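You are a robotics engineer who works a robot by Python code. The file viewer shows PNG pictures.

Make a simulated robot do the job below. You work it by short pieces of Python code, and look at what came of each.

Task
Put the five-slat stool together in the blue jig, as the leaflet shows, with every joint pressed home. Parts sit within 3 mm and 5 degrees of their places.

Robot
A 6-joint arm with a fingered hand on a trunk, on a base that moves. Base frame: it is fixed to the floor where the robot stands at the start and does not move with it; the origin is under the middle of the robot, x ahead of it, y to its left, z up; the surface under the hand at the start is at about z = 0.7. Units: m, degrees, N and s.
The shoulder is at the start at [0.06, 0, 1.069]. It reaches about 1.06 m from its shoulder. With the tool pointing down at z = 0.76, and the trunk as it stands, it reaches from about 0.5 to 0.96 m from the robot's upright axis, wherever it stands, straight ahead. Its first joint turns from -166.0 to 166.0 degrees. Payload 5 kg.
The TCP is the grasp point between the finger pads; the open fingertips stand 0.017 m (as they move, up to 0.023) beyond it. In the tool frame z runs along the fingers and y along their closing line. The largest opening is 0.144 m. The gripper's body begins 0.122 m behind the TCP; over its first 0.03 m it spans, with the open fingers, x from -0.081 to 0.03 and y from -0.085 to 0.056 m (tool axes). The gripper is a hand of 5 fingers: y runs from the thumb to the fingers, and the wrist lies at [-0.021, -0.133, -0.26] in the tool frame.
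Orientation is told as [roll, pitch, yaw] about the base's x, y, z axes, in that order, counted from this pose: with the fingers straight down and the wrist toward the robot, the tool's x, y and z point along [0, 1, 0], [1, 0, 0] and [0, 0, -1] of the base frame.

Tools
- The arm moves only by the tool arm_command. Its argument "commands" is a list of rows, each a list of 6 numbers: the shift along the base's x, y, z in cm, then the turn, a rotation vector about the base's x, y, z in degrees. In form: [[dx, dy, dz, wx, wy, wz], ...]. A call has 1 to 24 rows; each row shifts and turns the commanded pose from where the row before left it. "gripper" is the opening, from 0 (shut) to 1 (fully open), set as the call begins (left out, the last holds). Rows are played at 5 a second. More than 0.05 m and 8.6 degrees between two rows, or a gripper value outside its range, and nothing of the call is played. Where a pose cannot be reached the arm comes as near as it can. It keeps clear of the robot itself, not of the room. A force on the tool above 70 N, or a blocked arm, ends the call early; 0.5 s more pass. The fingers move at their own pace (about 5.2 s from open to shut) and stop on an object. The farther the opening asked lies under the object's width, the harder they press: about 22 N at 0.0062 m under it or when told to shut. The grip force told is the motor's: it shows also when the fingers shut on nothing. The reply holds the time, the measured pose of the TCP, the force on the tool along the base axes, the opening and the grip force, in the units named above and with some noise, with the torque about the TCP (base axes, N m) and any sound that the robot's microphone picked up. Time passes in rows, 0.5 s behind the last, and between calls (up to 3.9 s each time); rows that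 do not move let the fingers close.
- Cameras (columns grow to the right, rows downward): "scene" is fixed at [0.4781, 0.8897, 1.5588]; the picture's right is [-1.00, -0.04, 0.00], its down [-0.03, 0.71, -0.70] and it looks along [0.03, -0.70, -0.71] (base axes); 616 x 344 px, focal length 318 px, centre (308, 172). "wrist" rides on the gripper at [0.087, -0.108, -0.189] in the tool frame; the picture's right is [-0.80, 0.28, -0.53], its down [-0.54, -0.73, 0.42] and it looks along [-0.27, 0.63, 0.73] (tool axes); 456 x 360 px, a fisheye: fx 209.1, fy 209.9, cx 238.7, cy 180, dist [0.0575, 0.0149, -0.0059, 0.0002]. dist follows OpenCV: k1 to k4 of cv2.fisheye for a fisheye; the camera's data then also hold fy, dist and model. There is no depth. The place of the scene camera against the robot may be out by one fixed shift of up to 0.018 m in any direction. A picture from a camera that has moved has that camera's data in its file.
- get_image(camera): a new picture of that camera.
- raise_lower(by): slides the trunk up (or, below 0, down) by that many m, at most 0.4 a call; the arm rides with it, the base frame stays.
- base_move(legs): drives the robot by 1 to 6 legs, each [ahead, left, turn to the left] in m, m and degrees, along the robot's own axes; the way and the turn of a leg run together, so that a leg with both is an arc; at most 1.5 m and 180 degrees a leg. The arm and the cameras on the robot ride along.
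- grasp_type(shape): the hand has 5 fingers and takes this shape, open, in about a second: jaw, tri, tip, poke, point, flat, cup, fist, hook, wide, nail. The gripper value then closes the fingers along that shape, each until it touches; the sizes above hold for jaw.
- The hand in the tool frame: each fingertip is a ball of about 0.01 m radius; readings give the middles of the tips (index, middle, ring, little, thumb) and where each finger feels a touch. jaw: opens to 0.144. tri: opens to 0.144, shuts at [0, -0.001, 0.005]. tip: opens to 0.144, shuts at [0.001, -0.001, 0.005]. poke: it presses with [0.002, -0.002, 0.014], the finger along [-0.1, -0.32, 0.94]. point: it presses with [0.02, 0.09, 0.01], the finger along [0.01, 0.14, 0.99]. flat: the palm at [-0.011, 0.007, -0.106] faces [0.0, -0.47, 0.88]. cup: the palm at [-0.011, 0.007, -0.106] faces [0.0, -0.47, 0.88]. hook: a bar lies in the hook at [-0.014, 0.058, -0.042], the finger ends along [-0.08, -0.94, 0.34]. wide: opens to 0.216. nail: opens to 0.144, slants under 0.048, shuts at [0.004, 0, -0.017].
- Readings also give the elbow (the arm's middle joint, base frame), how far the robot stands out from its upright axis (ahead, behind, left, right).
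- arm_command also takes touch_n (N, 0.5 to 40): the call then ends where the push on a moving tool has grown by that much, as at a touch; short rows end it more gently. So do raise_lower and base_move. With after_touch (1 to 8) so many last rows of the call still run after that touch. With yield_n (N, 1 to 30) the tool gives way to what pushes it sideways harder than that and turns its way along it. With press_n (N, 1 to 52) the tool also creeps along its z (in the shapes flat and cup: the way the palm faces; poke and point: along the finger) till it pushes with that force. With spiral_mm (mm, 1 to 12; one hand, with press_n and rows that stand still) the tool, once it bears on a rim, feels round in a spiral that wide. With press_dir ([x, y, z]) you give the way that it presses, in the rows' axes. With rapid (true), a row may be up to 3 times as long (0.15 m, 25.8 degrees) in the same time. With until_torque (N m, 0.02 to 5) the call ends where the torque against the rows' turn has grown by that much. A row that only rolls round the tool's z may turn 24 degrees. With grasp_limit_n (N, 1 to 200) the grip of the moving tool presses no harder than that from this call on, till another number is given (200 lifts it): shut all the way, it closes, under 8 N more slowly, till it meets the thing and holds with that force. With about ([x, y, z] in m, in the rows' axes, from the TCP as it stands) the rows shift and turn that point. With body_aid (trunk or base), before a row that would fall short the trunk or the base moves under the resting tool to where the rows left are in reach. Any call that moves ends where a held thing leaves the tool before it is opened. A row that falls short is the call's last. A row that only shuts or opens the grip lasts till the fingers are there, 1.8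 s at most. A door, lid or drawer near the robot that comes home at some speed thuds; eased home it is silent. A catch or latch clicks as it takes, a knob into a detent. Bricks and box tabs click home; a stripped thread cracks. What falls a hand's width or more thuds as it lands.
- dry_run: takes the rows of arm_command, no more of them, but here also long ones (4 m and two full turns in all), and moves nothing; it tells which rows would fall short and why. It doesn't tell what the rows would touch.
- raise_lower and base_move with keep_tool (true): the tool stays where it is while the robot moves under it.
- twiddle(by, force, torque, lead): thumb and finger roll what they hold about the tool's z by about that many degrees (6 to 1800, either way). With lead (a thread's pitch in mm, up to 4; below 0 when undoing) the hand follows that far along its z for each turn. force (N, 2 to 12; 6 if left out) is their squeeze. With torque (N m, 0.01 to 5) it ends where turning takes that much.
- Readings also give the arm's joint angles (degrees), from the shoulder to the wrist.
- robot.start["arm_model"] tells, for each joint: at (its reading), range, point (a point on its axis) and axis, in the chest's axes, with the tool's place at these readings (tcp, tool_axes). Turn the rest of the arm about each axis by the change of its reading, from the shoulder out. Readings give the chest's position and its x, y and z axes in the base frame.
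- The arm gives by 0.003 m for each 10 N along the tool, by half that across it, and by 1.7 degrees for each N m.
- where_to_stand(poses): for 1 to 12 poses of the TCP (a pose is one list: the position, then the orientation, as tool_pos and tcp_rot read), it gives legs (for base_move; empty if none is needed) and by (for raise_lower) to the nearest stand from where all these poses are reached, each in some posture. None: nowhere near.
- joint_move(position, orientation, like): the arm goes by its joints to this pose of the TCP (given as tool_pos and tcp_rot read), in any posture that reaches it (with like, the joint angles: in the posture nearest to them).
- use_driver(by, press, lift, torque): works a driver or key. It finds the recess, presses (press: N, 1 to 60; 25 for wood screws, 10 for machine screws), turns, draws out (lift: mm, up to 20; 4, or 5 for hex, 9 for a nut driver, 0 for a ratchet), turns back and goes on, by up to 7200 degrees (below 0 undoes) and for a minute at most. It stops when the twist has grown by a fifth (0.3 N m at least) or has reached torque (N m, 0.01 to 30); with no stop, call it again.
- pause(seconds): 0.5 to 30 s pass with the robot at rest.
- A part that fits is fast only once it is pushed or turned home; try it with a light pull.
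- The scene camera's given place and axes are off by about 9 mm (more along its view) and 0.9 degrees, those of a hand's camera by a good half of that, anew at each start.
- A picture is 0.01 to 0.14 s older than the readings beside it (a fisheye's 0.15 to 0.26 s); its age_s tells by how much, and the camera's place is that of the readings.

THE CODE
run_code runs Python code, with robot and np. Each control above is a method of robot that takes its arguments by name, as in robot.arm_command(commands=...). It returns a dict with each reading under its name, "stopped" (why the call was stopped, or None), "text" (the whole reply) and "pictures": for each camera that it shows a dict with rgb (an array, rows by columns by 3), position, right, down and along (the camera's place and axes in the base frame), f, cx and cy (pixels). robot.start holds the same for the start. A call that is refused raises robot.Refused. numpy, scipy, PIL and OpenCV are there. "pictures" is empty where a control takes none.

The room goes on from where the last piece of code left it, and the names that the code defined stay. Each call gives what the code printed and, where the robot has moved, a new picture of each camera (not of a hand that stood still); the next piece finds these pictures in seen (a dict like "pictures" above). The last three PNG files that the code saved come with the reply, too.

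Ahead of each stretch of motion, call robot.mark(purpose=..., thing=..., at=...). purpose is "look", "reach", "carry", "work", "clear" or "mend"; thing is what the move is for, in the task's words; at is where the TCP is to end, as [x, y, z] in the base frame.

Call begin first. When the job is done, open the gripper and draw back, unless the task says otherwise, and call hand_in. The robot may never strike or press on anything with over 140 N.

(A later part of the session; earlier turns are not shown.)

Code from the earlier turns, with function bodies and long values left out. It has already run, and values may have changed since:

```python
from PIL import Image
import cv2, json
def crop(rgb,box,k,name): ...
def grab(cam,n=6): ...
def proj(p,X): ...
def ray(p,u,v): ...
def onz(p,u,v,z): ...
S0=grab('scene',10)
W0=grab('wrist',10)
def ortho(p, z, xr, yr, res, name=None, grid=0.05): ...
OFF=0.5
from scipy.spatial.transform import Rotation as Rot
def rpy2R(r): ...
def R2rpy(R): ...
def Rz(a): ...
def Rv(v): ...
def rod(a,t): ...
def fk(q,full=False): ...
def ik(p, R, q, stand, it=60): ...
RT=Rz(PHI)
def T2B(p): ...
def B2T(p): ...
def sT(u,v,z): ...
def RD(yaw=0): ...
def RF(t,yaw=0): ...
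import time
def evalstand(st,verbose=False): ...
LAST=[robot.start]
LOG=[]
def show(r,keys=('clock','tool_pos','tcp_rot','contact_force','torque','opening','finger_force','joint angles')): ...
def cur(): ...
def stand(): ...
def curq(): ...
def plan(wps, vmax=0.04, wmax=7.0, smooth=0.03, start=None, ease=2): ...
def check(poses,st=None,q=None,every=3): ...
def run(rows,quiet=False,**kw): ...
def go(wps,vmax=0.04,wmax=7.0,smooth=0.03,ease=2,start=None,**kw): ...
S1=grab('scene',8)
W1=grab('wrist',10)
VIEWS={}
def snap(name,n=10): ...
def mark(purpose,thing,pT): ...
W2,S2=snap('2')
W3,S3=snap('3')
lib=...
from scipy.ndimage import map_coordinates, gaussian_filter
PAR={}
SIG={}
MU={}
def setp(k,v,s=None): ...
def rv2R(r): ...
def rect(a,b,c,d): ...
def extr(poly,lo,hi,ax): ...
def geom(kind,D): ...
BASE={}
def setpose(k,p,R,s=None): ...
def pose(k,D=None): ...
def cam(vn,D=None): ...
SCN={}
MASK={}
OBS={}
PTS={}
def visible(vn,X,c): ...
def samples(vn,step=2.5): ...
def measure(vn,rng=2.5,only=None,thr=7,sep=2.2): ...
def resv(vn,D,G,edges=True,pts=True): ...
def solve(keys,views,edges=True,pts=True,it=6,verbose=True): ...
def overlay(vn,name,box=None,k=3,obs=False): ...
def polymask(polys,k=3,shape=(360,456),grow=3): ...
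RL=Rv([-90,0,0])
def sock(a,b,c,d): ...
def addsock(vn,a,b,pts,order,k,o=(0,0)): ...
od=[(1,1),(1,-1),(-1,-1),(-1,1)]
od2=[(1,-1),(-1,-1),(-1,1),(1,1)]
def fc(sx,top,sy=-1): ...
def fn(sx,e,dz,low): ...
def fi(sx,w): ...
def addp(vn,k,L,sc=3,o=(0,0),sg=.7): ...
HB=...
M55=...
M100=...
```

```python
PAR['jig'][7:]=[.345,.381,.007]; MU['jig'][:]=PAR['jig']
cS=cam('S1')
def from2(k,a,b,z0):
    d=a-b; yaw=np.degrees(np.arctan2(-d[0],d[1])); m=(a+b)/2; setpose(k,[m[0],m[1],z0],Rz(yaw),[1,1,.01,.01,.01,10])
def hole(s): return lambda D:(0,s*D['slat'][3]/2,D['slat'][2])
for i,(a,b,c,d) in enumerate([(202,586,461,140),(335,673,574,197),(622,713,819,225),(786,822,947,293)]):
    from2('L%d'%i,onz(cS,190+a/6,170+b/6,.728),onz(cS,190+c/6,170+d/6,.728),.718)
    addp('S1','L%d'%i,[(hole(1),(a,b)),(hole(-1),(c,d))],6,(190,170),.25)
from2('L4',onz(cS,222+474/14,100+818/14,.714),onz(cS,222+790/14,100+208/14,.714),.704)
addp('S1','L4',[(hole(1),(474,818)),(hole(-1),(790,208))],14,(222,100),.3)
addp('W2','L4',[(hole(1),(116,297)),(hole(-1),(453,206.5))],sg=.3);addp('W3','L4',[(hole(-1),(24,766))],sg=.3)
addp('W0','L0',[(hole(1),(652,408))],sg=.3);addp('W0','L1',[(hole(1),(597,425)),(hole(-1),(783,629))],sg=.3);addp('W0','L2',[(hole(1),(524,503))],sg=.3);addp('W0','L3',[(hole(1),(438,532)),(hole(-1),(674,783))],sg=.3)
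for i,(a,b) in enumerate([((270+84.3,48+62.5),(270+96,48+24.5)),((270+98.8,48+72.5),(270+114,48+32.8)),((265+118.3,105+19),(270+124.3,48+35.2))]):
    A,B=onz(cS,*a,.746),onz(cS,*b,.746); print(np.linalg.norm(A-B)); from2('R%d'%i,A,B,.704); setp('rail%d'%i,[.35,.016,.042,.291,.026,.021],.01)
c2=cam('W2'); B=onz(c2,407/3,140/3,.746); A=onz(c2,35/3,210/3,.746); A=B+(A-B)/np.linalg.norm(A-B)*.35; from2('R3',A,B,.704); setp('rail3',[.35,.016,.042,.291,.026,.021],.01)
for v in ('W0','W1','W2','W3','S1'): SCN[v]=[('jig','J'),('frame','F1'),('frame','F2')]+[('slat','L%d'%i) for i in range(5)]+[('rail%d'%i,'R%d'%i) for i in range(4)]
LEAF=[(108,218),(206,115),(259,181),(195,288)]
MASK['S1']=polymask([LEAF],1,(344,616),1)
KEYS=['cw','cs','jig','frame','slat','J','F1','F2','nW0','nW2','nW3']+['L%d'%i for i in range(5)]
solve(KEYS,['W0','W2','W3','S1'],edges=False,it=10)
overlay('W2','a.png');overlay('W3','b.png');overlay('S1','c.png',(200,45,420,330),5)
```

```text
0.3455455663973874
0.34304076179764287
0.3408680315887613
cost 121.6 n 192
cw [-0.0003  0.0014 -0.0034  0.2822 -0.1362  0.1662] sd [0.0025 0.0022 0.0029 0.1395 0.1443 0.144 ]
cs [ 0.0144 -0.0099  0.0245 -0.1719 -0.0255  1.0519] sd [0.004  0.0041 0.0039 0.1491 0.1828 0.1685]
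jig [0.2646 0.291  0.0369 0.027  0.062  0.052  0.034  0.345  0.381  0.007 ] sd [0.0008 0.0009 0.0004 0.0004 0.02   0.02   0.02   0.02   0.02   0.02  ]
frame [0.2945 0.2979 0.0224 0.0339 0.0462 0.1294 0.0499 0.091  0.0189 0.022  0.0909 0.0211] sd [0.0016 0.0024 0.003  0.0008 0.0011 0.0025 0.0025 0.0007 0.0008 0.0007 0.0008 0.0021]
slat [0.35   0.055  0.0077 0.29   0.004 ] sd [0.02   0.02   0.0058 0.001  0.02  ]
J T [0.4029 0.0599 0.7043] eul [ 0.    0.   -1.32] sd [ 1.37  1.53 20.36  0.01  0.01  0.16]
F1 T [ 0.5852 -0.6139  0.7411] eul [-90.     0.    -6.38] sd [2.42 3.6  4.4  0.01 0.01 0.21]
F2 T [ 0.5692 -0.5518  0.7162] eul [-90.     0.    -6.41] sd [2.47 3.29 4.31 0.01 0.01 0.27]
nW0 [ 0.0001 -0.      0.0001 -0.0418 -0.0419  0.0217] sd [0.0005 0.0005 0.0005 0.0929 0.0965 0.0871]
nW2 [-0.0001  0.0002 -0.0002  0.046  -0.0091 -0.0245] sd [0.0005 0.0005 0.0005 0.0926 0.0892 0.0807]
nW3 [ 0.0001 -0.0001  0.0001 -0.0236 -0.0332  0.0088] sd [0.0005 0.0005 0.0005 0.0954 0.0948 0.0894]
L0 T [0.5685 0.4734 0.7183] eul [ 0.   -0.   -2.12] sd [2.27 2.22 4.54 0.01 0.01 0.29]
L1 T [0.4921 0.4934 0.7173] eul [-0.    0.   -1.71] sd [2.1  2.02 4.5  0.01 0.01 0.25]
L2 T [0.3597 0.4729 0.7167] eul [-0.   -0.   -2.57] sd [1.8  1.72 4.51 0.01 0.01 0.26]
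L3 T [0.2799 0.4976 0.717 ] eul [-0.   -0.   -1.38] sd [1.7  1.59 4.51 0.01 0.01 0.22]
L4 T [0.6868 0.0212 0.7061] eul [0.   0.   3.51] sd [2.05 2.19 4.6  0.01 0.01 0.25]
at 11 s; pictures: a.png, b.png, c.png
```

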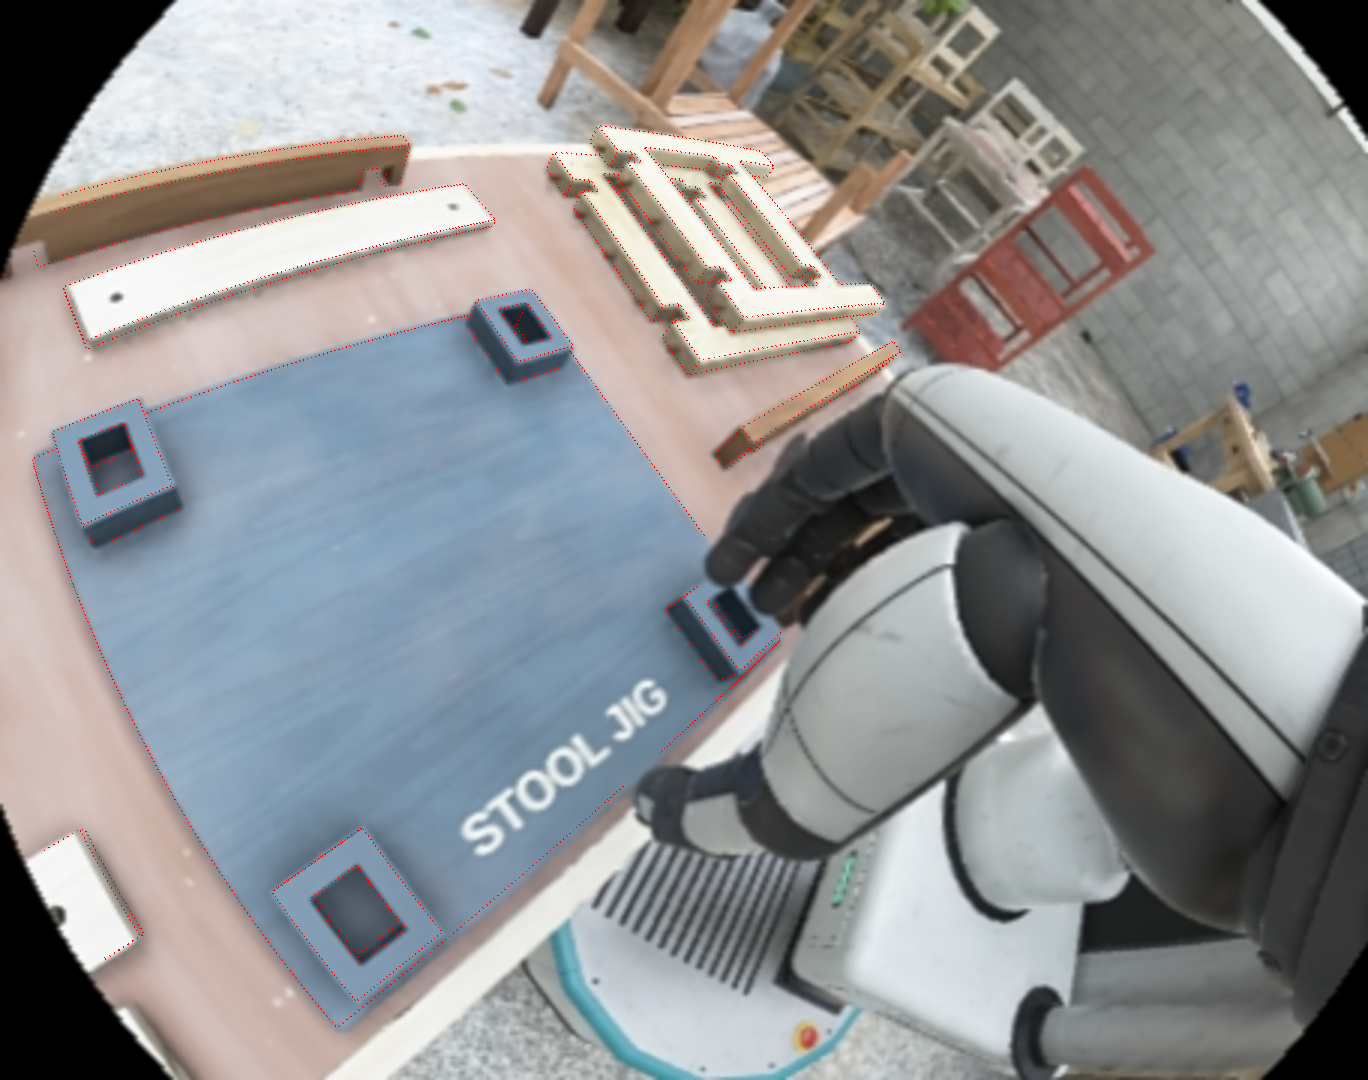

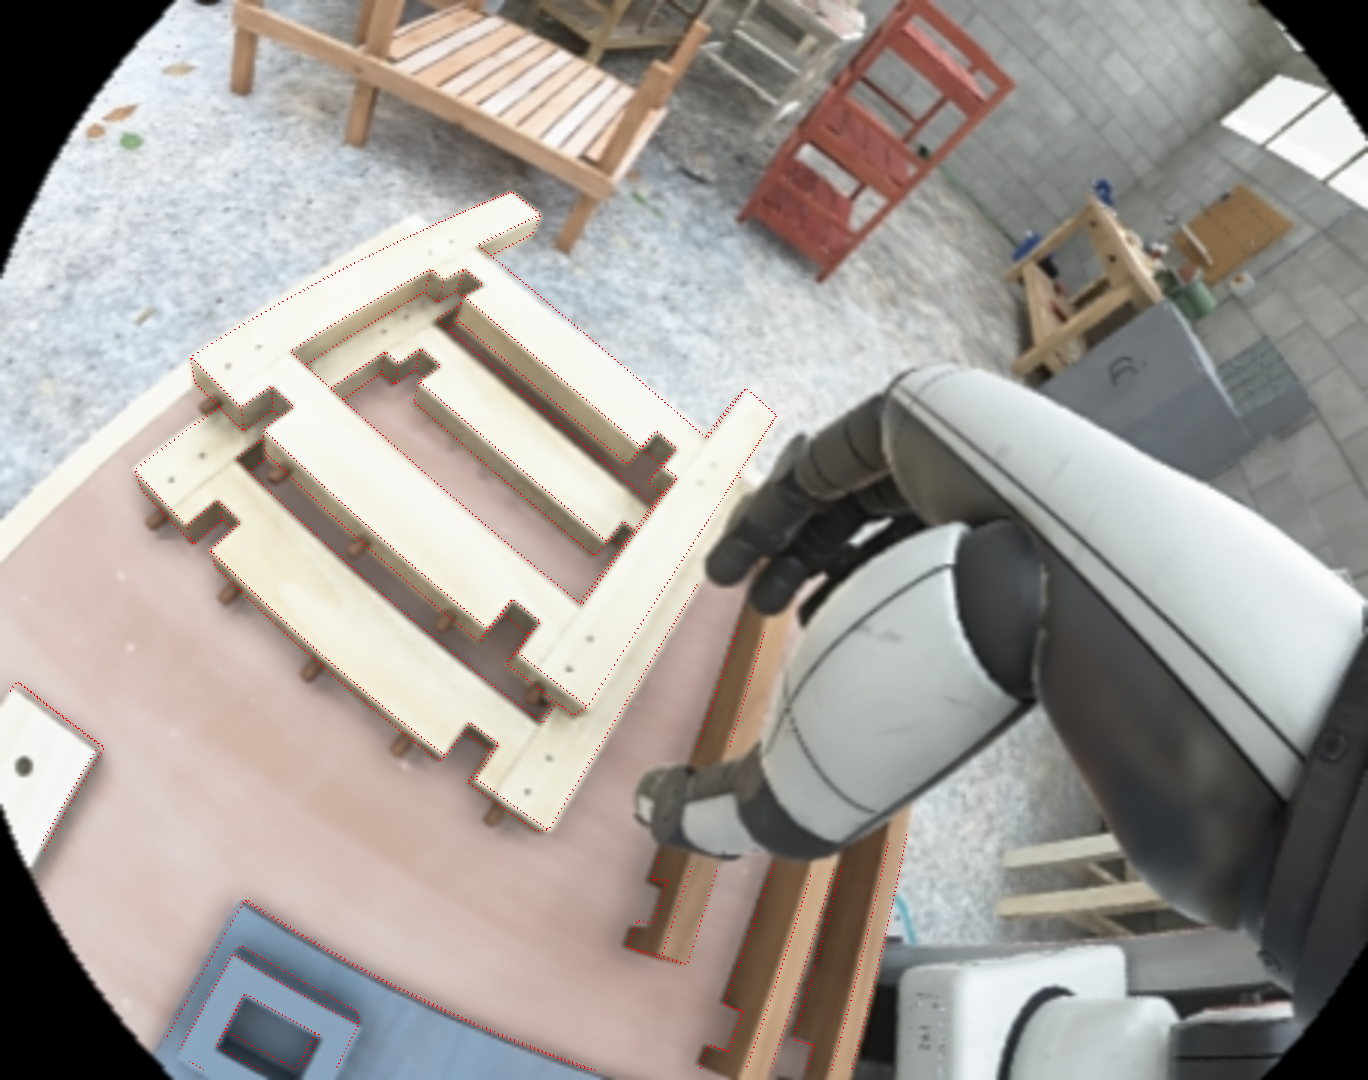

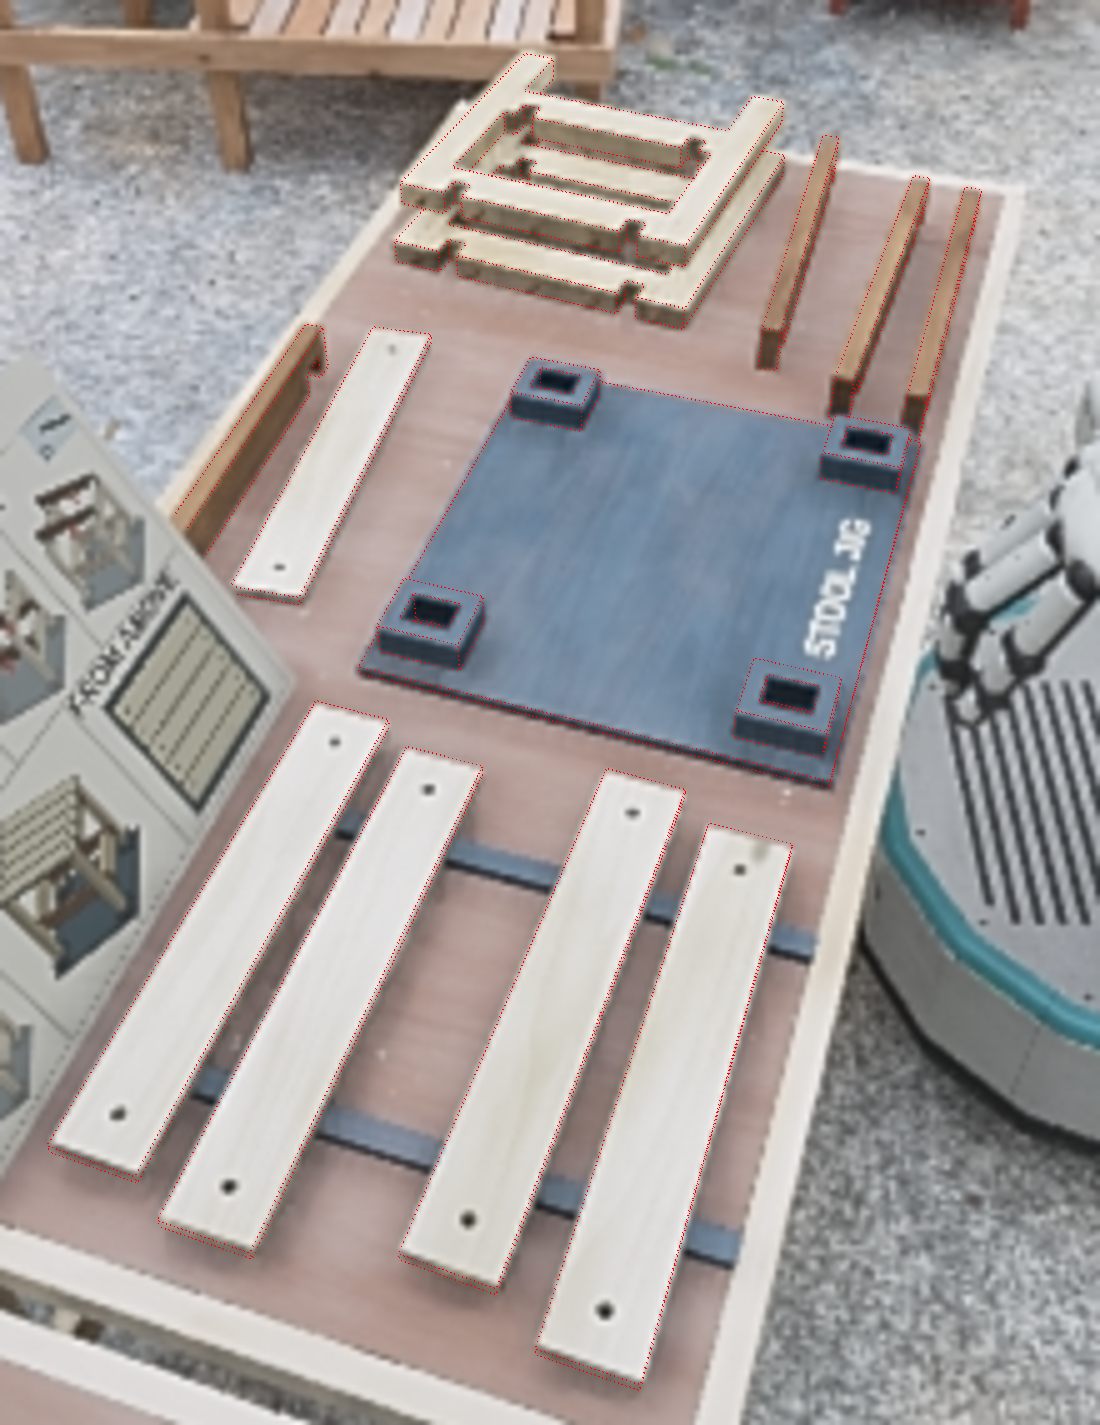

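```python
PAR['slat'][:3]=[.345,.054,.01]
VV=['W0','W1','W2','W3','S1']
KEYS=['cw','cs','iw','is','jig','frame','slat','J','F1','F2','nW0','nW1','nW2','nW3']+['L%d'%i for i in range(5)]+['R%d'%i for i in range(4)]+['rail%d'%i for i in range(4)]
t=time.time()
for it,rg in enumerate((2.5,2,1.5,1.2)):
    for v in VV: measure(v,rg)
    solve(KEYS,VV,it=4,verbose=it==3)
print(time.time()-t)
overlay('W2','a.png',obs=True);overlay('W3','b.png',obs=True)
```

```text
cost 411.9 n 3732
cw [ 0.0017  0.0013 -0.0037  0.4636 -0.0962  0.2449] sd [0.0016 0.0016 0.0021 0.1436 0.1541 0.1041]
cs [ 0.0137 -0.0151  0.0184 -0.3318  0.0221  1.0447] sd [0.0027 0.0027 0.0043 0.1179 0.1446 0.1145]
iw [-0.0034  0.0899 -0.2751  0.0006  0.0013] sd [0.0021 0.5927 0.567  0.0014 0.0007]
is [ 0.0022 -0.0646 -0.1118] sd [0.0035 0.4863 0.4823]
jig [0.2647 0.2907 0.0374 0.0273 0.0641 0.0539 0.0354 0.3502 0.379  0.0099] sd [0.0006 0.0006 0.0003 0.0003 0.0003 0.0002 0.0006 0.0008 0.0009 0.0006]
frame [0.2998 0.3008 0.0244 0.0363 0.0461 0.1321 0.047  0.0915 0.0194 0.023  0.0915 0.023 ] sd [0.0008 0.0014 0.0002 0.0003 0.0002 0.0012 0.0003 0.0003 0.0004 0.0003 0.0005 0.0006]
slat [0.3443 0.0572 0.0115 0.2907 0.004 ] sd [0.001  0.0002 0.0002 0.0007 0.02  ]
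J T [0.402  0.0596 0.7042] eul [ 0.   0.  -1.3] sd [0.97 0.95 2.59 0.01 0.01 0.12]
F1 T [ 0.5836 -0.6173  0.7415] eul [-90.     0.    -6.58] sd [1.86 2.2  2.57 0.01 0.01 0.15]
F2 T [ 0.5682 -0.555   0.7154] eul [-90.    -0.    -6.61] sd [1.76 2.06 2.56 0.01 0.01 0.15]
nW0 [-0.0003  0.     -0.0002  0.0463  0.0837  0.0591] sd [0.0005 0.0005 0.0005 0.0714 0.0778 0.0662]
nW1 [ 0.0005 -0.0002  0.0008 -0.0242 -0.1149  0.0123] sd [0.0004 0.0005 0.0004 0.0704 0.0753 0.0708]
nW2 [-0.0001  0.0007 -0.0008  0.0558  0.0407 -0.0292] sd [0.0005 0.0005 0.0004 0.0718 0.0735 0.0668]
nW3 [ 0.     -0.0005  0.0003 -0.0519 -0.0143 -0.0357] sd [0.0005 0.0005 0.0004 0.0787 0.0839 0.0722]
L0 T [0.5686 0.4727 0.7147] eul [-0.   -0.   -2.28] sd [1.66 1.73 2.64 0.01 0.01 0.18]
L1 T [0.4921 0.4932 0.7146] eul [-0.   -0.   -1.78] sd [1.54 1.57 2.6  0.01 0.01 0.16]
L2 T [0.3588 0.4727 0.715 ] eul [-0.   -0.   -2.64] sd [1.32 1.31 2.56 0.01 0.01 0.15]
L3 T [0.279  0.4977 0.7155] eul [-0.   -0.   -1.35] sd [1.27 1.25 2.58 0.01 0.01 0.14]
L4 T [0.6868 0.0206 0.7032] eul [0.   0.   3.57] sd [1.54 1.48 2.59 0.01 0.01 0.16]
R0 T [ 0.375  -0.3761  0.7035] eul [-0.   -0.    1.15] sd [1.42 3.06 2.63 0.01 0.01 0.18]
R1 T [ 0.2896 -0.3236  0.7032] eul [ 0.   -0.   -2.91] sd [1.32 2.86 2.64 0.01 0.01 0.25]
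R2 T [ 0.2338 -0.3182  0.7038] eul [ 0.   -0.   -0.91] sd [1.33 3.27 2.67 0.01 0.01 0.22]
R3 T [0.7552 0.0762 0.7035] eul [ 0.   -0.    0.85] sd [2.27 5.36 2.79 0.01 0.01 0.2 ]
rail0 [0.3463 0.0186 0.0442 0.291  0.026  0.0231] sd [0.0055 0.0005 0.0007 0.01   0.01   0.0015]
rail1 [0.3461 0.0188 0.0443 0.291  0.026  0.0225] sd [0.0055 0.0005 0.0006 0.01   0.01   0.0016]
rail2 [0.3464 0.0191 0.0439 0.291  0.026  0.0227] sd [0.0061 0.0004 0.0008 0.01   0.01   0.0013]
rail3 [0.35   0.0186 0.0445 0.291  0.026  0.021 ] sd [0.01   0.0005 0.0004 0.01   0.01   0.01  ]
15.757338762283325
at 11 s; pictures: a.png, b.png
```

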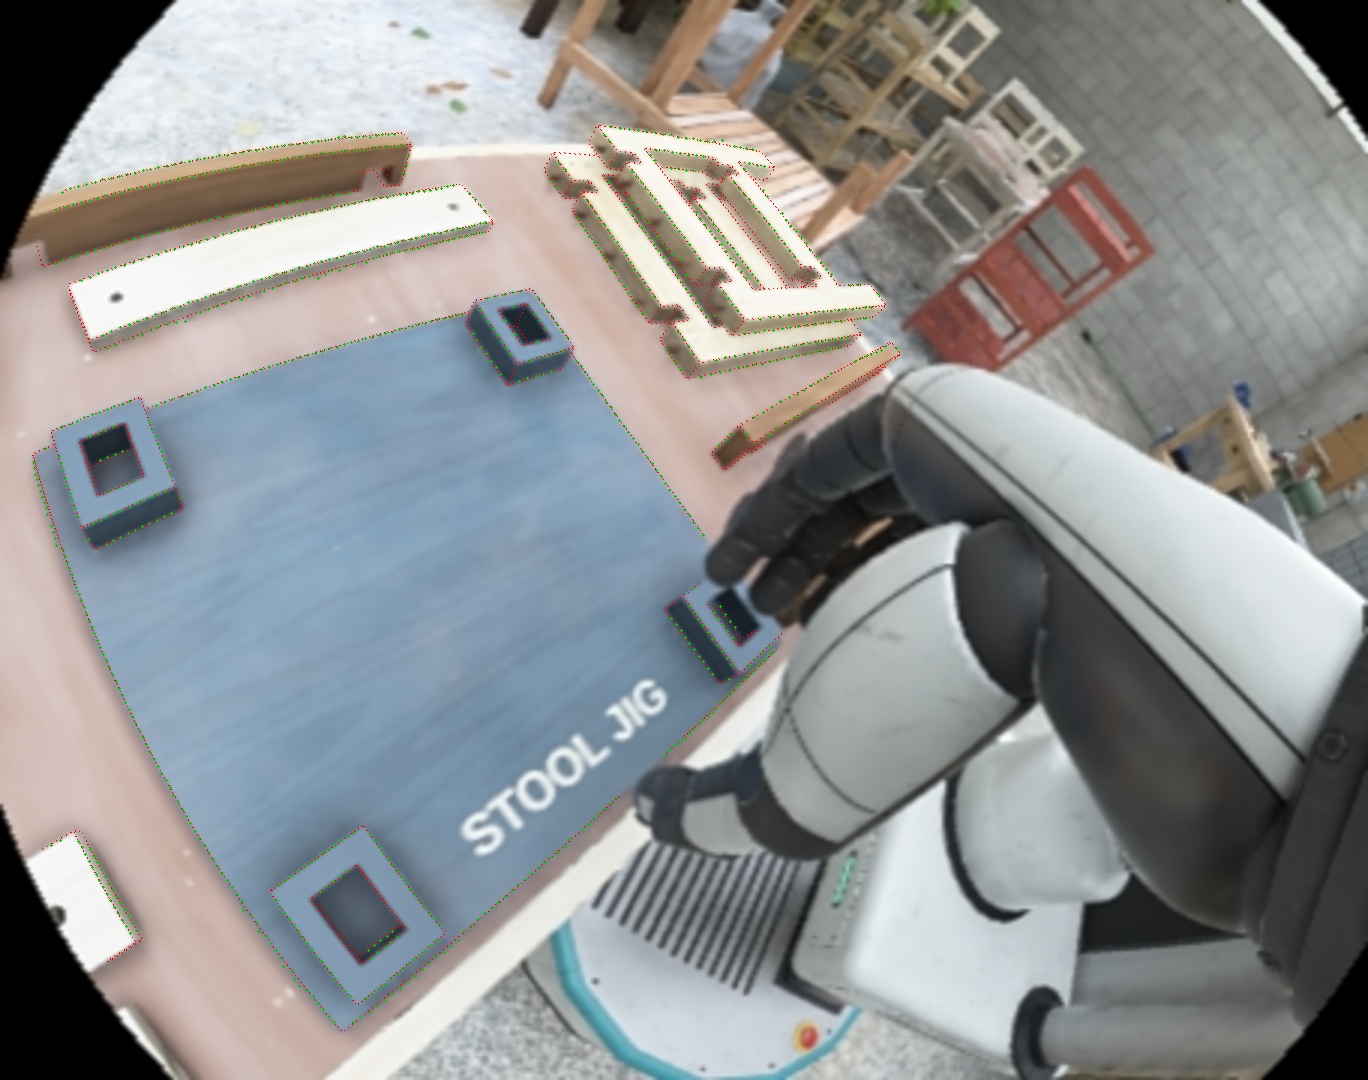

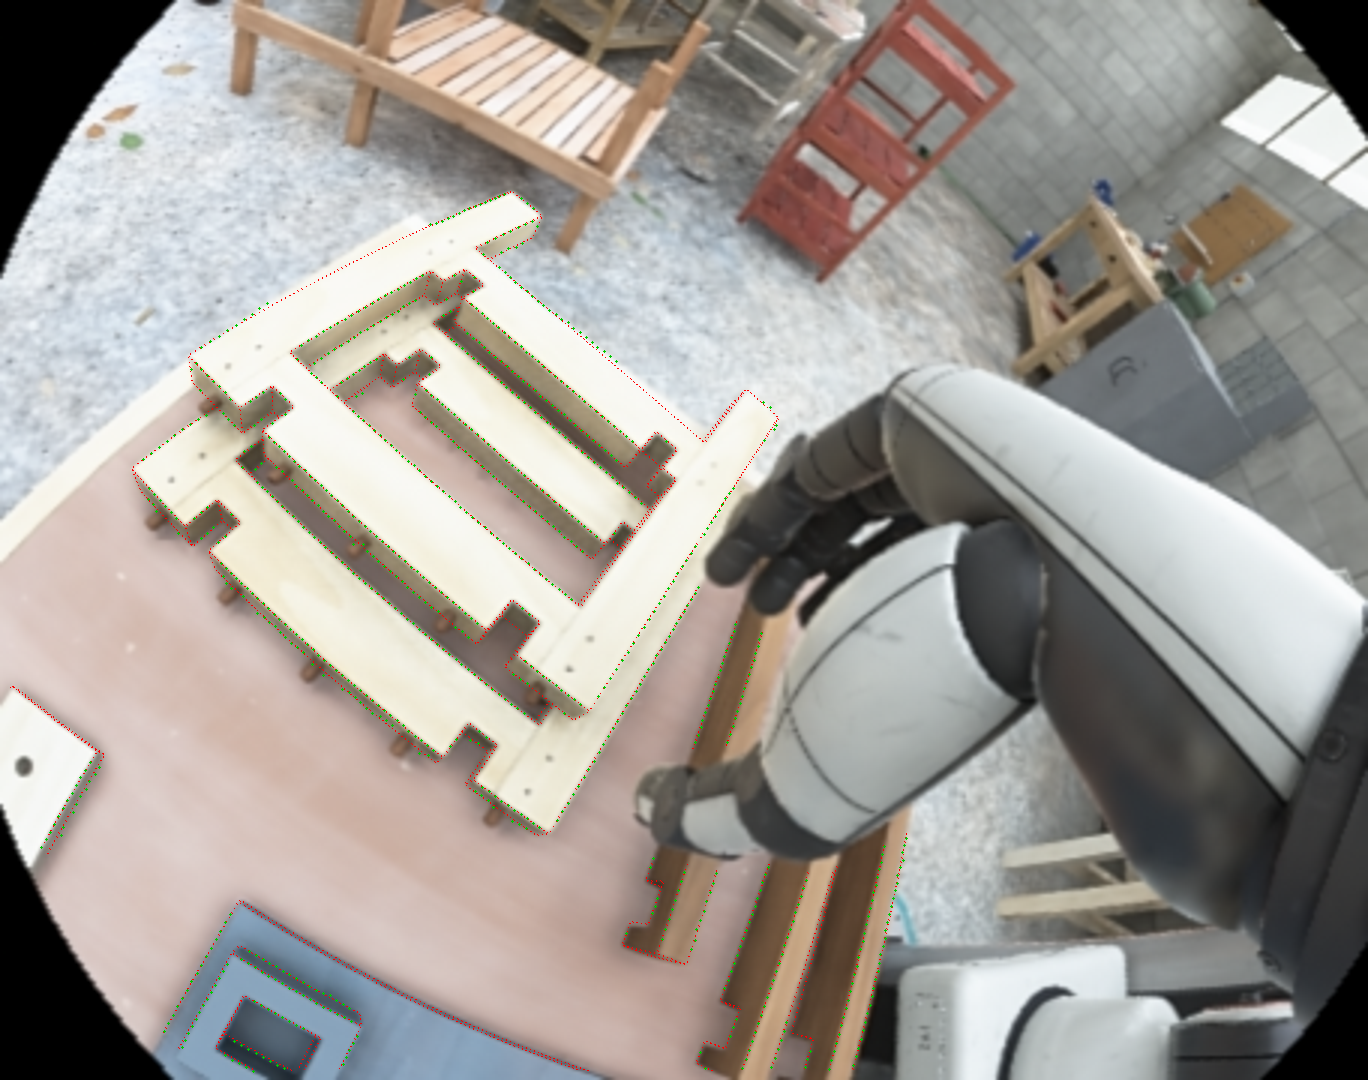

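```python
print(LAST[0]['fingertips'])
setp('rail',[.345,.0185,.0445,.291,.027,.023],.005)
for v in VV: SCN[v]=[('rail' if a[:4]=='rail' else a,b) for a,b in SCN[v]]
# tool pose in the frame's own axes
RFT=np.array([[1,0,0],[0,0,-1],[0,1,0.]]).T
def framegrasp(k,dz=0.0):
    p,R=pose(k); return p+R@np.array([0.004,0,PAR['frame'][5]-PAR['frame'][6]/2])+[0,0,dz],R@RFT
pg,Rg=framegrasp('F1'); print(B2T(pg),R2rpy(Rg))
mark('reach','upper side frame',B2T(pg)+[0,0,.012])
go([(pg+[0,0,.085],Rg),(pg+[0,0,.05],Rg)],ease=1)
W4,S4=snap('4'); MASK['W4']=M55; SCN['W4']=SCN['W3']; setp('nW4',np.zeros(6),[.0005]*3+[.1]*3)
overlay('W4','a.png')
```

```text
[[0.0078, 0.0503, 0.0065], [-0.0144, 0.0494, 0.0054], [-0.039, 0.0513, -0.0002], [-0.0597, 0.0529, -0.017], [-0.001, -0.0504, 0.0042]]
[ 0.59996925 -0.50987921  0.74147283] [  -0.00030367   -0.00153257 -112.5762151 ]
{'clock': 13.5, 'tool_pos': [0.4347, -0.6552, 0.7962], 'tcp_rot': [-0.2, 0.1, -112.2], 'contact_force': [0.5, 0.4, -0.8], 'torque': [0.0, -0.01, -0.02], 'opening': 0.0802, 'finger_force': 0.2, 'joint angles': [32.2, 40.5, 0.0, 67.1, -62.9, 83.2, 69.0]} | T [ 0.5985 -0.51    0.7962] | stopped None
   extra {"joints allow a turn about the tool's z of": [30.0, -60.0]}
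at 13 s; pictures: scene, wrist, a.png
```

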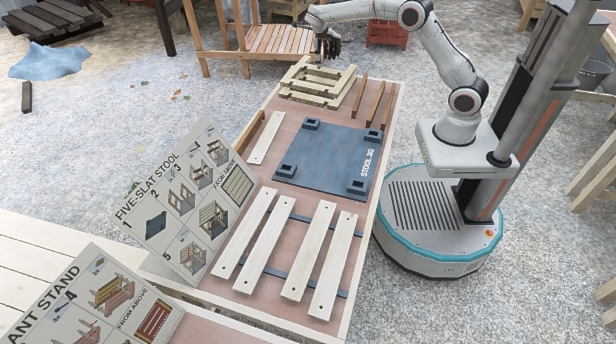

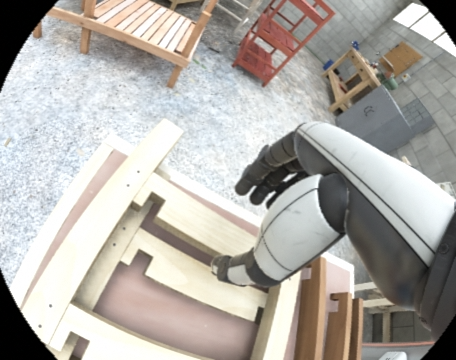

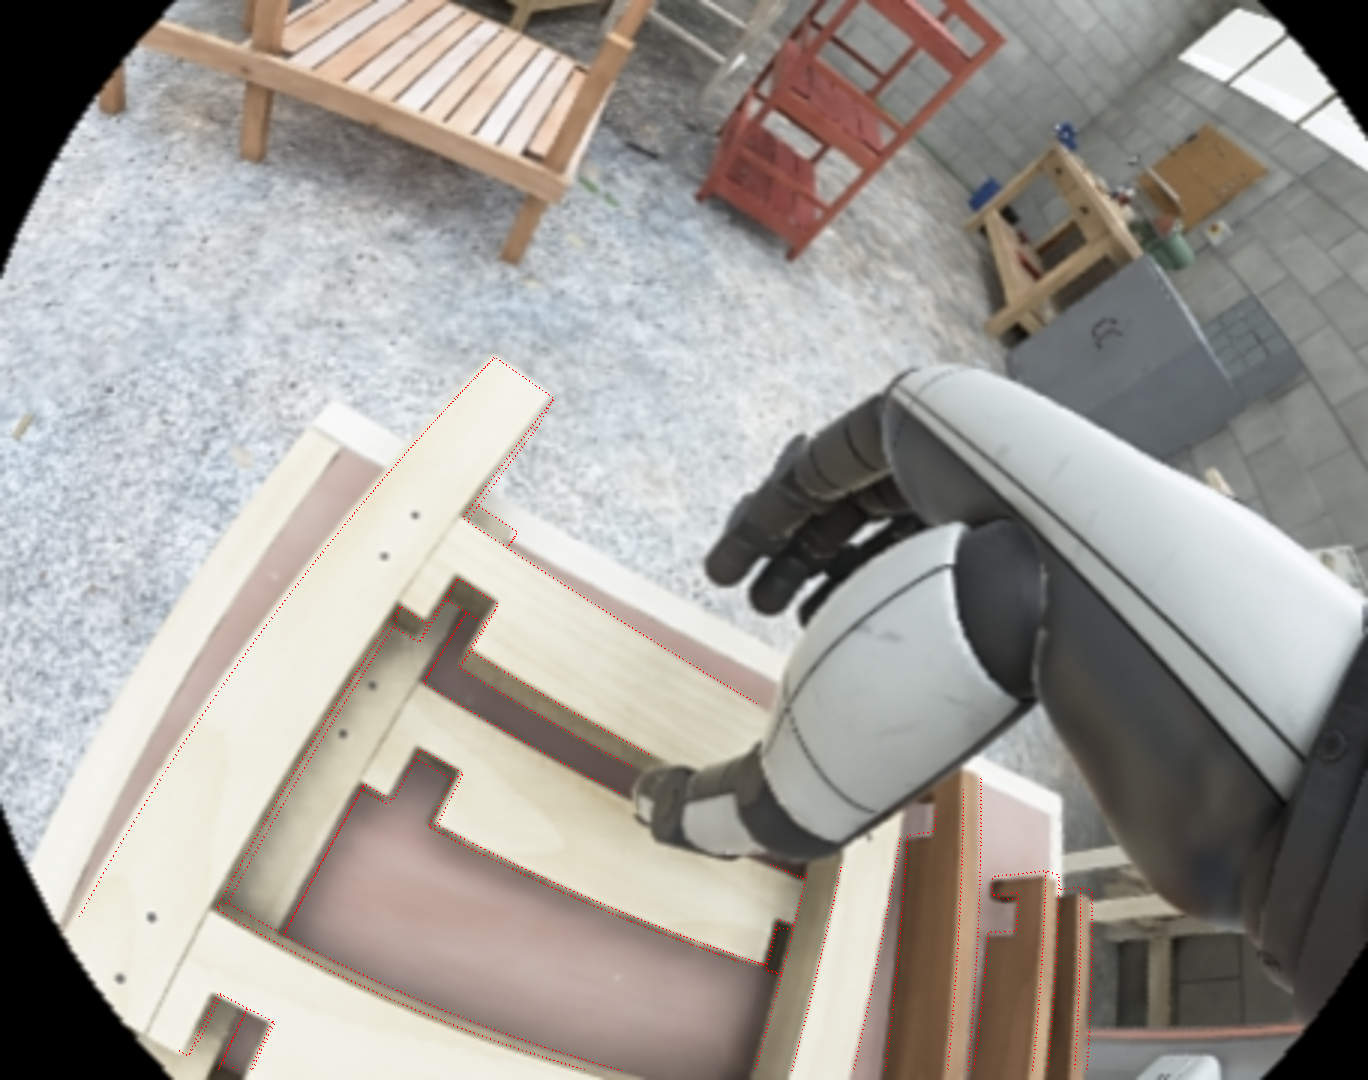

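```python
def camtool():
    ts=[];Rs=[]
    for vn,p in VIEWS.items():
        if vn[0]!='W': continue
        R=rpy2R(p['read']['tcp_rot']); Rc=np.stack([p['right'],p['down'],p['along']],1); Rs.append(R.T@Rc)
    Rm=Rot.from_matrix(np.array(Rs)).mean().as_matrix()
    for vn,p in VIEWS.items():
        if vn[0]!='W': continue
        R=np.stack([p['right'],p['down'],p['along']],1)@Rm.T; ts.append(R.T@(p['position']-p['read']['tool_pos']))
    return np.median(ts,0),Rm,np.array(ts)
CT=camtool(); print(CT)
def tcpof(p):
    R=Rot.from_matrix(np.stack([p['right'],p['down'],p['along']],1)@CT[1].T).as_matrix(); return p['position']-R@CT[0],R
for vn in ('W1','W2','W3','W4'):
    p,R=tcpof(VIEWS[vn]); print(vn,np.round(B2T(p),4),np.round(R2rpy(R),2),np.round(B2T(VIEWS[vn]['read']['tool_pos']),4),VIEWS[vn]['read']['tcp_rot'])
print(LAST[0]['pictures'].keys())
VV=['W0','W1','W2','W3','W4','S1']
KEYS=['cw','cs','iw','is','jig','frame','slat','rail','J','F1','F2','nW0','nW1','nW2','nW3','nW4']+['L%d'%i for i in range(5)]+['R%d'%i for i in range(4)]
for it,rg in enumerate((2,1.2)):
    for v in VV: measure(v,rg)
    solve(KEYS,VV,it=4,verbose=it==1)
```

```text
(array([ 0.08716701, -0.10636633, -0.19005159]), array([[-0.79653442, -0.54234563, -0.2671968 ],
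       [ 0.28390123, -0.72571238,  0.62669102],
       [-0.53379116,  0.42332347,  0.73202748]]), array([[ 0.08538126, -0.10665299, -0.19078122],
       [ 0.08707971, -0.10765368, -0.18900485],
       [ 0.08716701, -0.10594913, -0.19104266],
       [ 0.08722308, -0.10606135, -0.19005159],
       [ 0.08823027, -0.10636633, -0.18777424]]))
W1 [0.0822 0.2559 0.8438] [-0.17  0.02  0.01] [0.0834 0.2563 0.8448] [-0.2, -0.1, 0.1]
W2 [0.2715 0.061  0.877 ] [ -0.03  -0.11 -80.98] [0.2713 0.0614 0.876 ] [0.0, 0.0, -81.0]
W3 [ 0.461  -0.2927  0.8675] [   0.22    0.17 -104.17] [ 0.4609 -0.2924  0.8675] [0.2, 0.1, -104.2]
W4 [ 0.5995 -0.5101  0.7939] [  -0.26    0.07 -112.21] [ 0.5985 -0.51    0.7962] [-0.2, 0.1, -112.2]
dict_keys([])
cost 481.9 n 4428
cw [ 0.0012  0.0015 -0.0039  0.4749 -0.189   0.1303] sd [0.0016 0.0015 0.002  0.1338 0.1365 0.08  ]
cs [ 0.0151 -0.0136  0.0174 -0.2775 -0.0728  0.9668] sd [0.0025 0.0027 0.0042 0.1169 0.1325 0.0947]
iw [-0.0049 -0.1852  0.0186  0.0008  0.0018] sd [0.0018 0.531  0.5278 0.0012 0.0007]
is [ 0.0016 -0.0582 -0.1311] sd [0.0035 0.486  0.482 ]
jig [0.2649 0.2911 0.0374 0.0273 0.0642 0.0539 0.0353 0.3506 0.3794 0.0099] sd [0.0005 0.0005 0.0003 0.0003 0.0003 0.0002 0.0006 0.0006 0.0007 0.0006]
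frame [0.2997 0.3013 0.0248 0.0358 0.046  0.1321 0.0462 0.0916 0.0197 0.0231 0.0917 0.0232] sd [0.0005 0.0007 0.0002 0.0001 0.0001 0.0006 0.0002 0.0003 0.0003 0.0003 0.0003 0.0003]
slat [0.3447 0.0573 0.0116 0.291  0.004 ] sd [0.0009 0.0002 0.0002 0.0006 0.02  ]
rail [0.3428 0.0188 0.0446 0.2904 0.0276 0.023 ] sd [0.0012 0.0002 0.0002 0.0037 0.0037 0.0006]
J T [0.4024 0.0602 0.7044] eul [ 0.    0.   -1.17] sd [0.81 0.8  2.57 0.01 0.01 0.09]
F1 T [ 0.5854 -0.617   0.7423] eul [-90.    -0.    -6.47] sd [1.16 1.26 2.51 0.01 0.01 0.1 ]
F2 T [ 0.5701 -0.5548  0.716 ] eul [-90.    -0.    -6.47] sd [1.12 1.21 2.52 0.01 0.01 0.11]
nW0 [-0.0004  0.0001 -0.0003  0.0862  0.0933  0.0312] sd [0.0004 0.0005 0.0005 0.0671 0.0759 0.0624]
nW1 [ 0.0006 -0.0002  0.0008  0.0209 -0.0859  0.0016] sd [0.0004 0.0005 0.0004 0.0672 0.0738 0.068 ]
nW2 [-0.0003  0.0007 -0.0007  0.0274  0.0277 -0.0375] sd [0.0005 0.0004 0.0004 0.0676 0.0711 0.0633]
nW3 [ 0.0005 -0.0005  0.0006 -0.1248 -0.1169 -0.0305] sd [0.0004 0.0004 0.0004 0.0696 0.0737 0.0615]
nW4 [-0.0004  0.     -0.0004  0.1166  0.1834  0.0455] sd [0.0004 0.0004 0.0004 0.0776 0.0735 0.0707]
L0 T [0.5683 0.474  0.7147] eul [ 0.   -0.   -2.15] sd [1.41 1.38 2.61 0.01 0.01 0.16]
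L1 T [0.4916 0.4945 0.7148] eul [-0.   -0.   -1.63] sd [1.31 1.26 2.58 0.01 0.01 0.14]
L2 T [0.3583 0.4736 0.7149] eul [-0.   -0.   -2.53] sd [1.13 1.07 2.54 0.01 0.01 0.12]
L3 T [0.2784 0.4985 0.7153] eul [-0.   -0.   -1.23] sd [1.09 1.05 2.56 0.01 0.01 0.12]
L4 T [0.6876 0.0218 0.7035] eul [-0.    0.    3.73] sd [1.2  1.14 2.56 0.01 0.01 0.13]
R0 T [ 0.3763 -0.3744  0.7035] eul [-0.  -0.   1.3] sd [0.93 1.4  2.53 0.01 0.01 0.13]
R1 T [ 0.2909 -0.3221  0.7035] eul [-0.   -0.   -2.89] sd [0.83 0.86 2.54 0.01 0.01 0.16]
R2 T [ 0.2352 -0.3158  0.7034] eul [ 0.    0.   -0.76] sd [0.85 1.46 2.54 0.01 0.01 0.17]
R3 T [0.7562 0.074  0.7038] eul [ 0.   -0.    0.99] sd [1.87 4.21 2.7  0.01 0.01 0.18]
at 13 s; pictures: none, as the robot has not moved
```

```python
def cur():
    p=robot.get_image(camera='wrist')['pictures']['wrist']; a,R=tcpof(p); r=LAST[0]
    return (2*a+np.array(r['tool_pos']))/3,Rot.from_matrix(np.array([R,R,rpy2R(r['tcp_rot'])])).mean().as_matrix()
Z=[0,0,0,0,0,0]
pg,Rg=framegrasp('F1',0.004)
mark('reach','upper side frame',B2T(pg))
r=go([(pg,Rg)],vmax=0.015,ease=1,touch_n=5,gripper=0.48)
if not r['stopped']:
    r=show(robot.arm_command(commands=[Z],gripper=0.0),None)
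    if r['finger_force']<15: r=show(robot.arm_command(commands=[Z,Z,Z]),None)
```

```text
{'clock': 16.3, 'tool_pos': [0.437, -0.654, 0.7453], 'tcp_rot': [0.1, 0.1, -112.4], 'contact_force': [-0.3, -0.1, 0.4], 'torque': [0.01, -0.01, 0.01], 'opening': 0.0682, 'finger_force': 0.0, 'joint angles': [31.9, 43.3, 0.0, 69.4, -62.6, 78.4, 75.1]} | T [ 0.6003 -0.5082  0.7453] | stopped None
   extra {"joints allow a turn about the tool's z of": [40.0, -60.0]}
clock: 18.2
tool_pos: [0.4369, -0.6538, 0.7452]
tcp_rot: [0.0, -0.1, -112.3]
contact_force: [0.5, -0.8, -0.1]
mean force: [0.15, -0.44, -0.19]
torque: [-0.09, -0.03, 0.18]
opening: 0.0396
finger_force: 22.2
shape: jaw
fingertips: [[0.0089, 0.0295, 0.0061], [-0.0161, 0.0299, 0.0058], [-0.0388, 0.0294, 0.0], [-0.0616, 0.0269, -0.0167], [0.0011, -0.0325, 0.0048]]
touch: [[0.0083, 0.0216, 0.0055], [-0.0158, 0.0218, 0.0065], [-0.0396, 0.022, 0.0001], -, [-0.0003, -0.0235, 0.0041]]
joint angles: [31.9, 43.2, 0.0, 69.7, -62.6, 78.1, 75.0]
elbow: [0.1352, -0.3154, 1.13]
joints allow a turn about the tool's z of: [40.0, -60.0]
trunk travel left (down, up): [-0.308, 0.282]
robot x, y, heading: [-0.1566, -0.1691, -0.1]
stands out: [0.741, 0.319, 0.319, 0.559]
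chest position: [-0.157, -0.1728, 0.8992]
chest axes: [[1.0, 0.0015, -0.0014], [-0.0015, 1.0, 0.0009], [0.0014, -0.0009, 1.0]] | T [ 0.6002 -0.508   0.7452] | stopped None
at 18 s; pictures: scene, wrist
```

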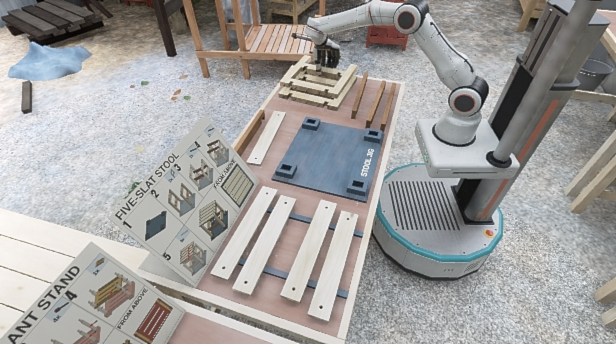

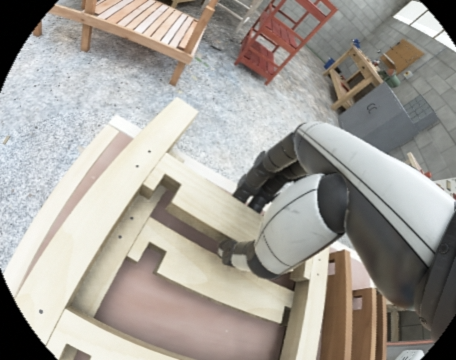

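```python
W5,S5=snap('5')
pJ,RJ=pose('J'); JY=Rot.from_matrix(RT.T@RJ).as_euler('xyz',degrees=True)[2]
def JB(x,y,z):
    pJ,RJ=pose('J'); q=pJ+RJ@np.array([x,y,0]); q[2]=z; return q
p0,R0_=cur()
w1=(p0+[0,0,.045],RF(12,-6.4))
rows,poses=plan([w1,(T2B([.56,-.42,.86]),RF(40,-5)),(T2B([.47,-.2,.90]),RF(78,-2)),(JB(.004,.05,.895),RF(90,JY)),(JB(.004,.1455,.875),RF(90,JY))]); check(poses)
mark('carry','first side frame',B2T(JB(.004,.1455,.823)))
r=go([w1],vmax=0.012,wmax=4,ease=1); print(r['fingertips'],r.get('touch'))
```

```text
0 [ 0.602 -0.507  0.754] [ 32.  43.  68. -60.  79.  72.] 0.0 0.081 3
3 [ 0.59  -0.482  0.811] [ 38.  40.  62. -43.  88.  52.] 0.0 0.073 6
6 [ 0.559 -0.416  0.858] [ 42.  34.  64. -27.  99.  38.] 0.0 0.076 5
9 [ 0.516 -0.314  0.879] [ 43.  26.  79. -12. 101.  32.] 0.0 0.095 5
12 [ 0.474 -0.208  0.898] [ 41.  19.  95.   4. 103.  25.] 0.0 0.113 5
15 [ 0.449 -0.096  0.898] [ 33.  12. 108.  16.  94.  30.] 0.0 0.124 4
18 [0.426 0.017 0.896] [ 21.   7. 117.  29.  84.  36.] 0.0 0.127 5
21 [0.408 0.13  0.891] [  7.   7. 121.  43.  72.  42.] 0.0 0.123 5
24 [0.409 0.206 0.875] [ -2.  11. 118.  51.  63.  47.] 0.0 0.109 2
{'clock': 20.1, 'tool_pos': [0.4385, -0.6533, 0.7909], 'tcp_rot': [0.1, 12.0, -112.7], 'contact_force': [0.8, -0.4, -5.7], 'torque': [-0.34, 0.12, -0.02], 'opening': 0.0389, 'finger_force': 21.9, 'joint angles': [36.7, 42.4, 0.0, 61.3, -50.0, 84.9, 58.7]} | T [ 0.6016 -0.5071  0.7909] | stopped None
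   extra {'touch': [[0.0077, 0.0218, 0.0066], [-0.0156, 0.0215, 0.0069], [-0.0393, 0.0208, 0.0017], None, [0.0011, -0.0253, 0.0035]], "joints allow a turn about the tool's z of": [30.0, -150.0]}
[[0.0089, 0.0295, 0.0061], [-0.0159, 0.0294, 0.0059], [-0.0388, 0.0272, -0.0002], [-0.0616, 0.0269, -0.0167], [0.001, -0.0324, 0.0042]] [[0.0077, 0.0218, 0.0066], [-0.0156, 0.0215, 0.0069], [-0.0393, 0.0208, 0.0017], None, [0.0011, -0.0253, 0.0035]]
at 20 s; pictures: scene, wrist
```

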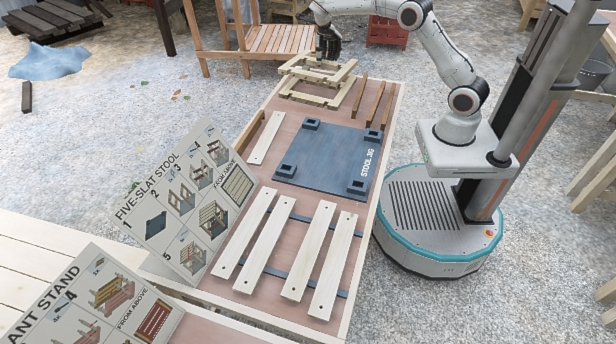

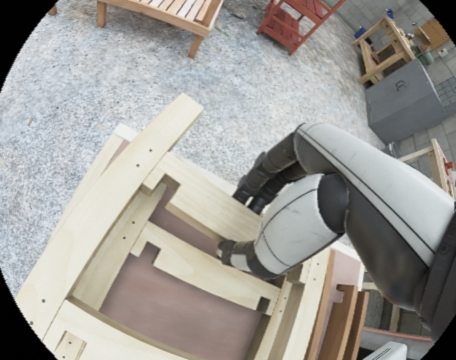

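```python
W6,S6=snap('6')
r=go([(T2B([.56,-.42,.86]),RF(40,-5)),(T2B([.47,-.2,.90]),RF(78,-2)),(JB(.004,.05,.90),RF(90,JY)),(JB(.004,.1455,.878),RF(90,JY))],ease=2); print(r['fingertips'],r.get('touch'))
W7,S7=snap('7')
def held(k,vn,kref,vref,s=(.02,.02,.02,10,10,10)):
    a,A=tcpof(VIEWS[vref]); b,B=tcpof(VIEWS[vn]); p,R=pose(kref); M=B@A.T; setpose(k,b+M@(p-a),M@R,s)
def addview(n,objs,mask,smask=None):
    SCN['W'+n]=list(objs); SCN['S'+n]=list(objs); MASK['W'+n]=mask; MASK['S'+n]=MASK['S1'] if smask is None else smask|MASK['S1']; setp('nW'+n,np.zeros(6),[.0006]*3+[.12]*3)
M30=polymask([HB,[(885,395),(790,435),(698,580),(705,615),(760,645),(810,645),(900,550)],[(770,715),(660,712),(645,750),(665,795),(740,825),(790,850)]])
held('F1a','W7','F1','W5')
STAT=[('jig','J')]+[('slat','L%d'%i) for i in range(5)]+[('rail','R%d'%i) for i in range(4)]
addview('7',STAT+[('frame','F2'),('frame','F1a')],M30)
overlay('W7','a.png');overlay('S7','b.png',(240,70,420,215),7)
```

```text
{'clock': 25.9, 'tool_pos': [0.4495, 0.0843, 0.8759], 'tcp_rot': [-130.3, 90.0, 122.3], 'contact_force': [-0.6, -0.2, -5.9], 'torque': [-0.05, 0.01, 0.0], 'opening': 0.0391, 'finger_force': 21.7, 'joint angles': [-1.4, 10.8, 0.0, 118.5, 51.0, 64.0, 46.7]} | T [0.4089 0.2049 0.8759] | stopped None
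   extra {'touch': [[0.0081, 0.0232, 0.0059], [-0.0159, 0.0223, 0.0057], [-0.0391, 0.0216, 0.001], None, [-0.0005, -0.023, 0.0029]], "joints allow a turn about the tool's z of": [140.0, -140.0]}
[[0.0083, 0.0298, 0.0057], [-0.0161, 0.0308, 0.0062], [-0.0391, 0.0297, -0.0004], [-0.0616, 0.0269, -0.0167], [0.0003, -0.0324, 0.0044]] [[0.0081, 0.0232, 0.0059], [-0.0159, 0.0223, 0.0057], [-0.0391, 0.0216, 0.001], None, [-0.0005, -0.023, 0.0029]]
at 26 s; pictures: scene, wrist, a.png, b.png
```

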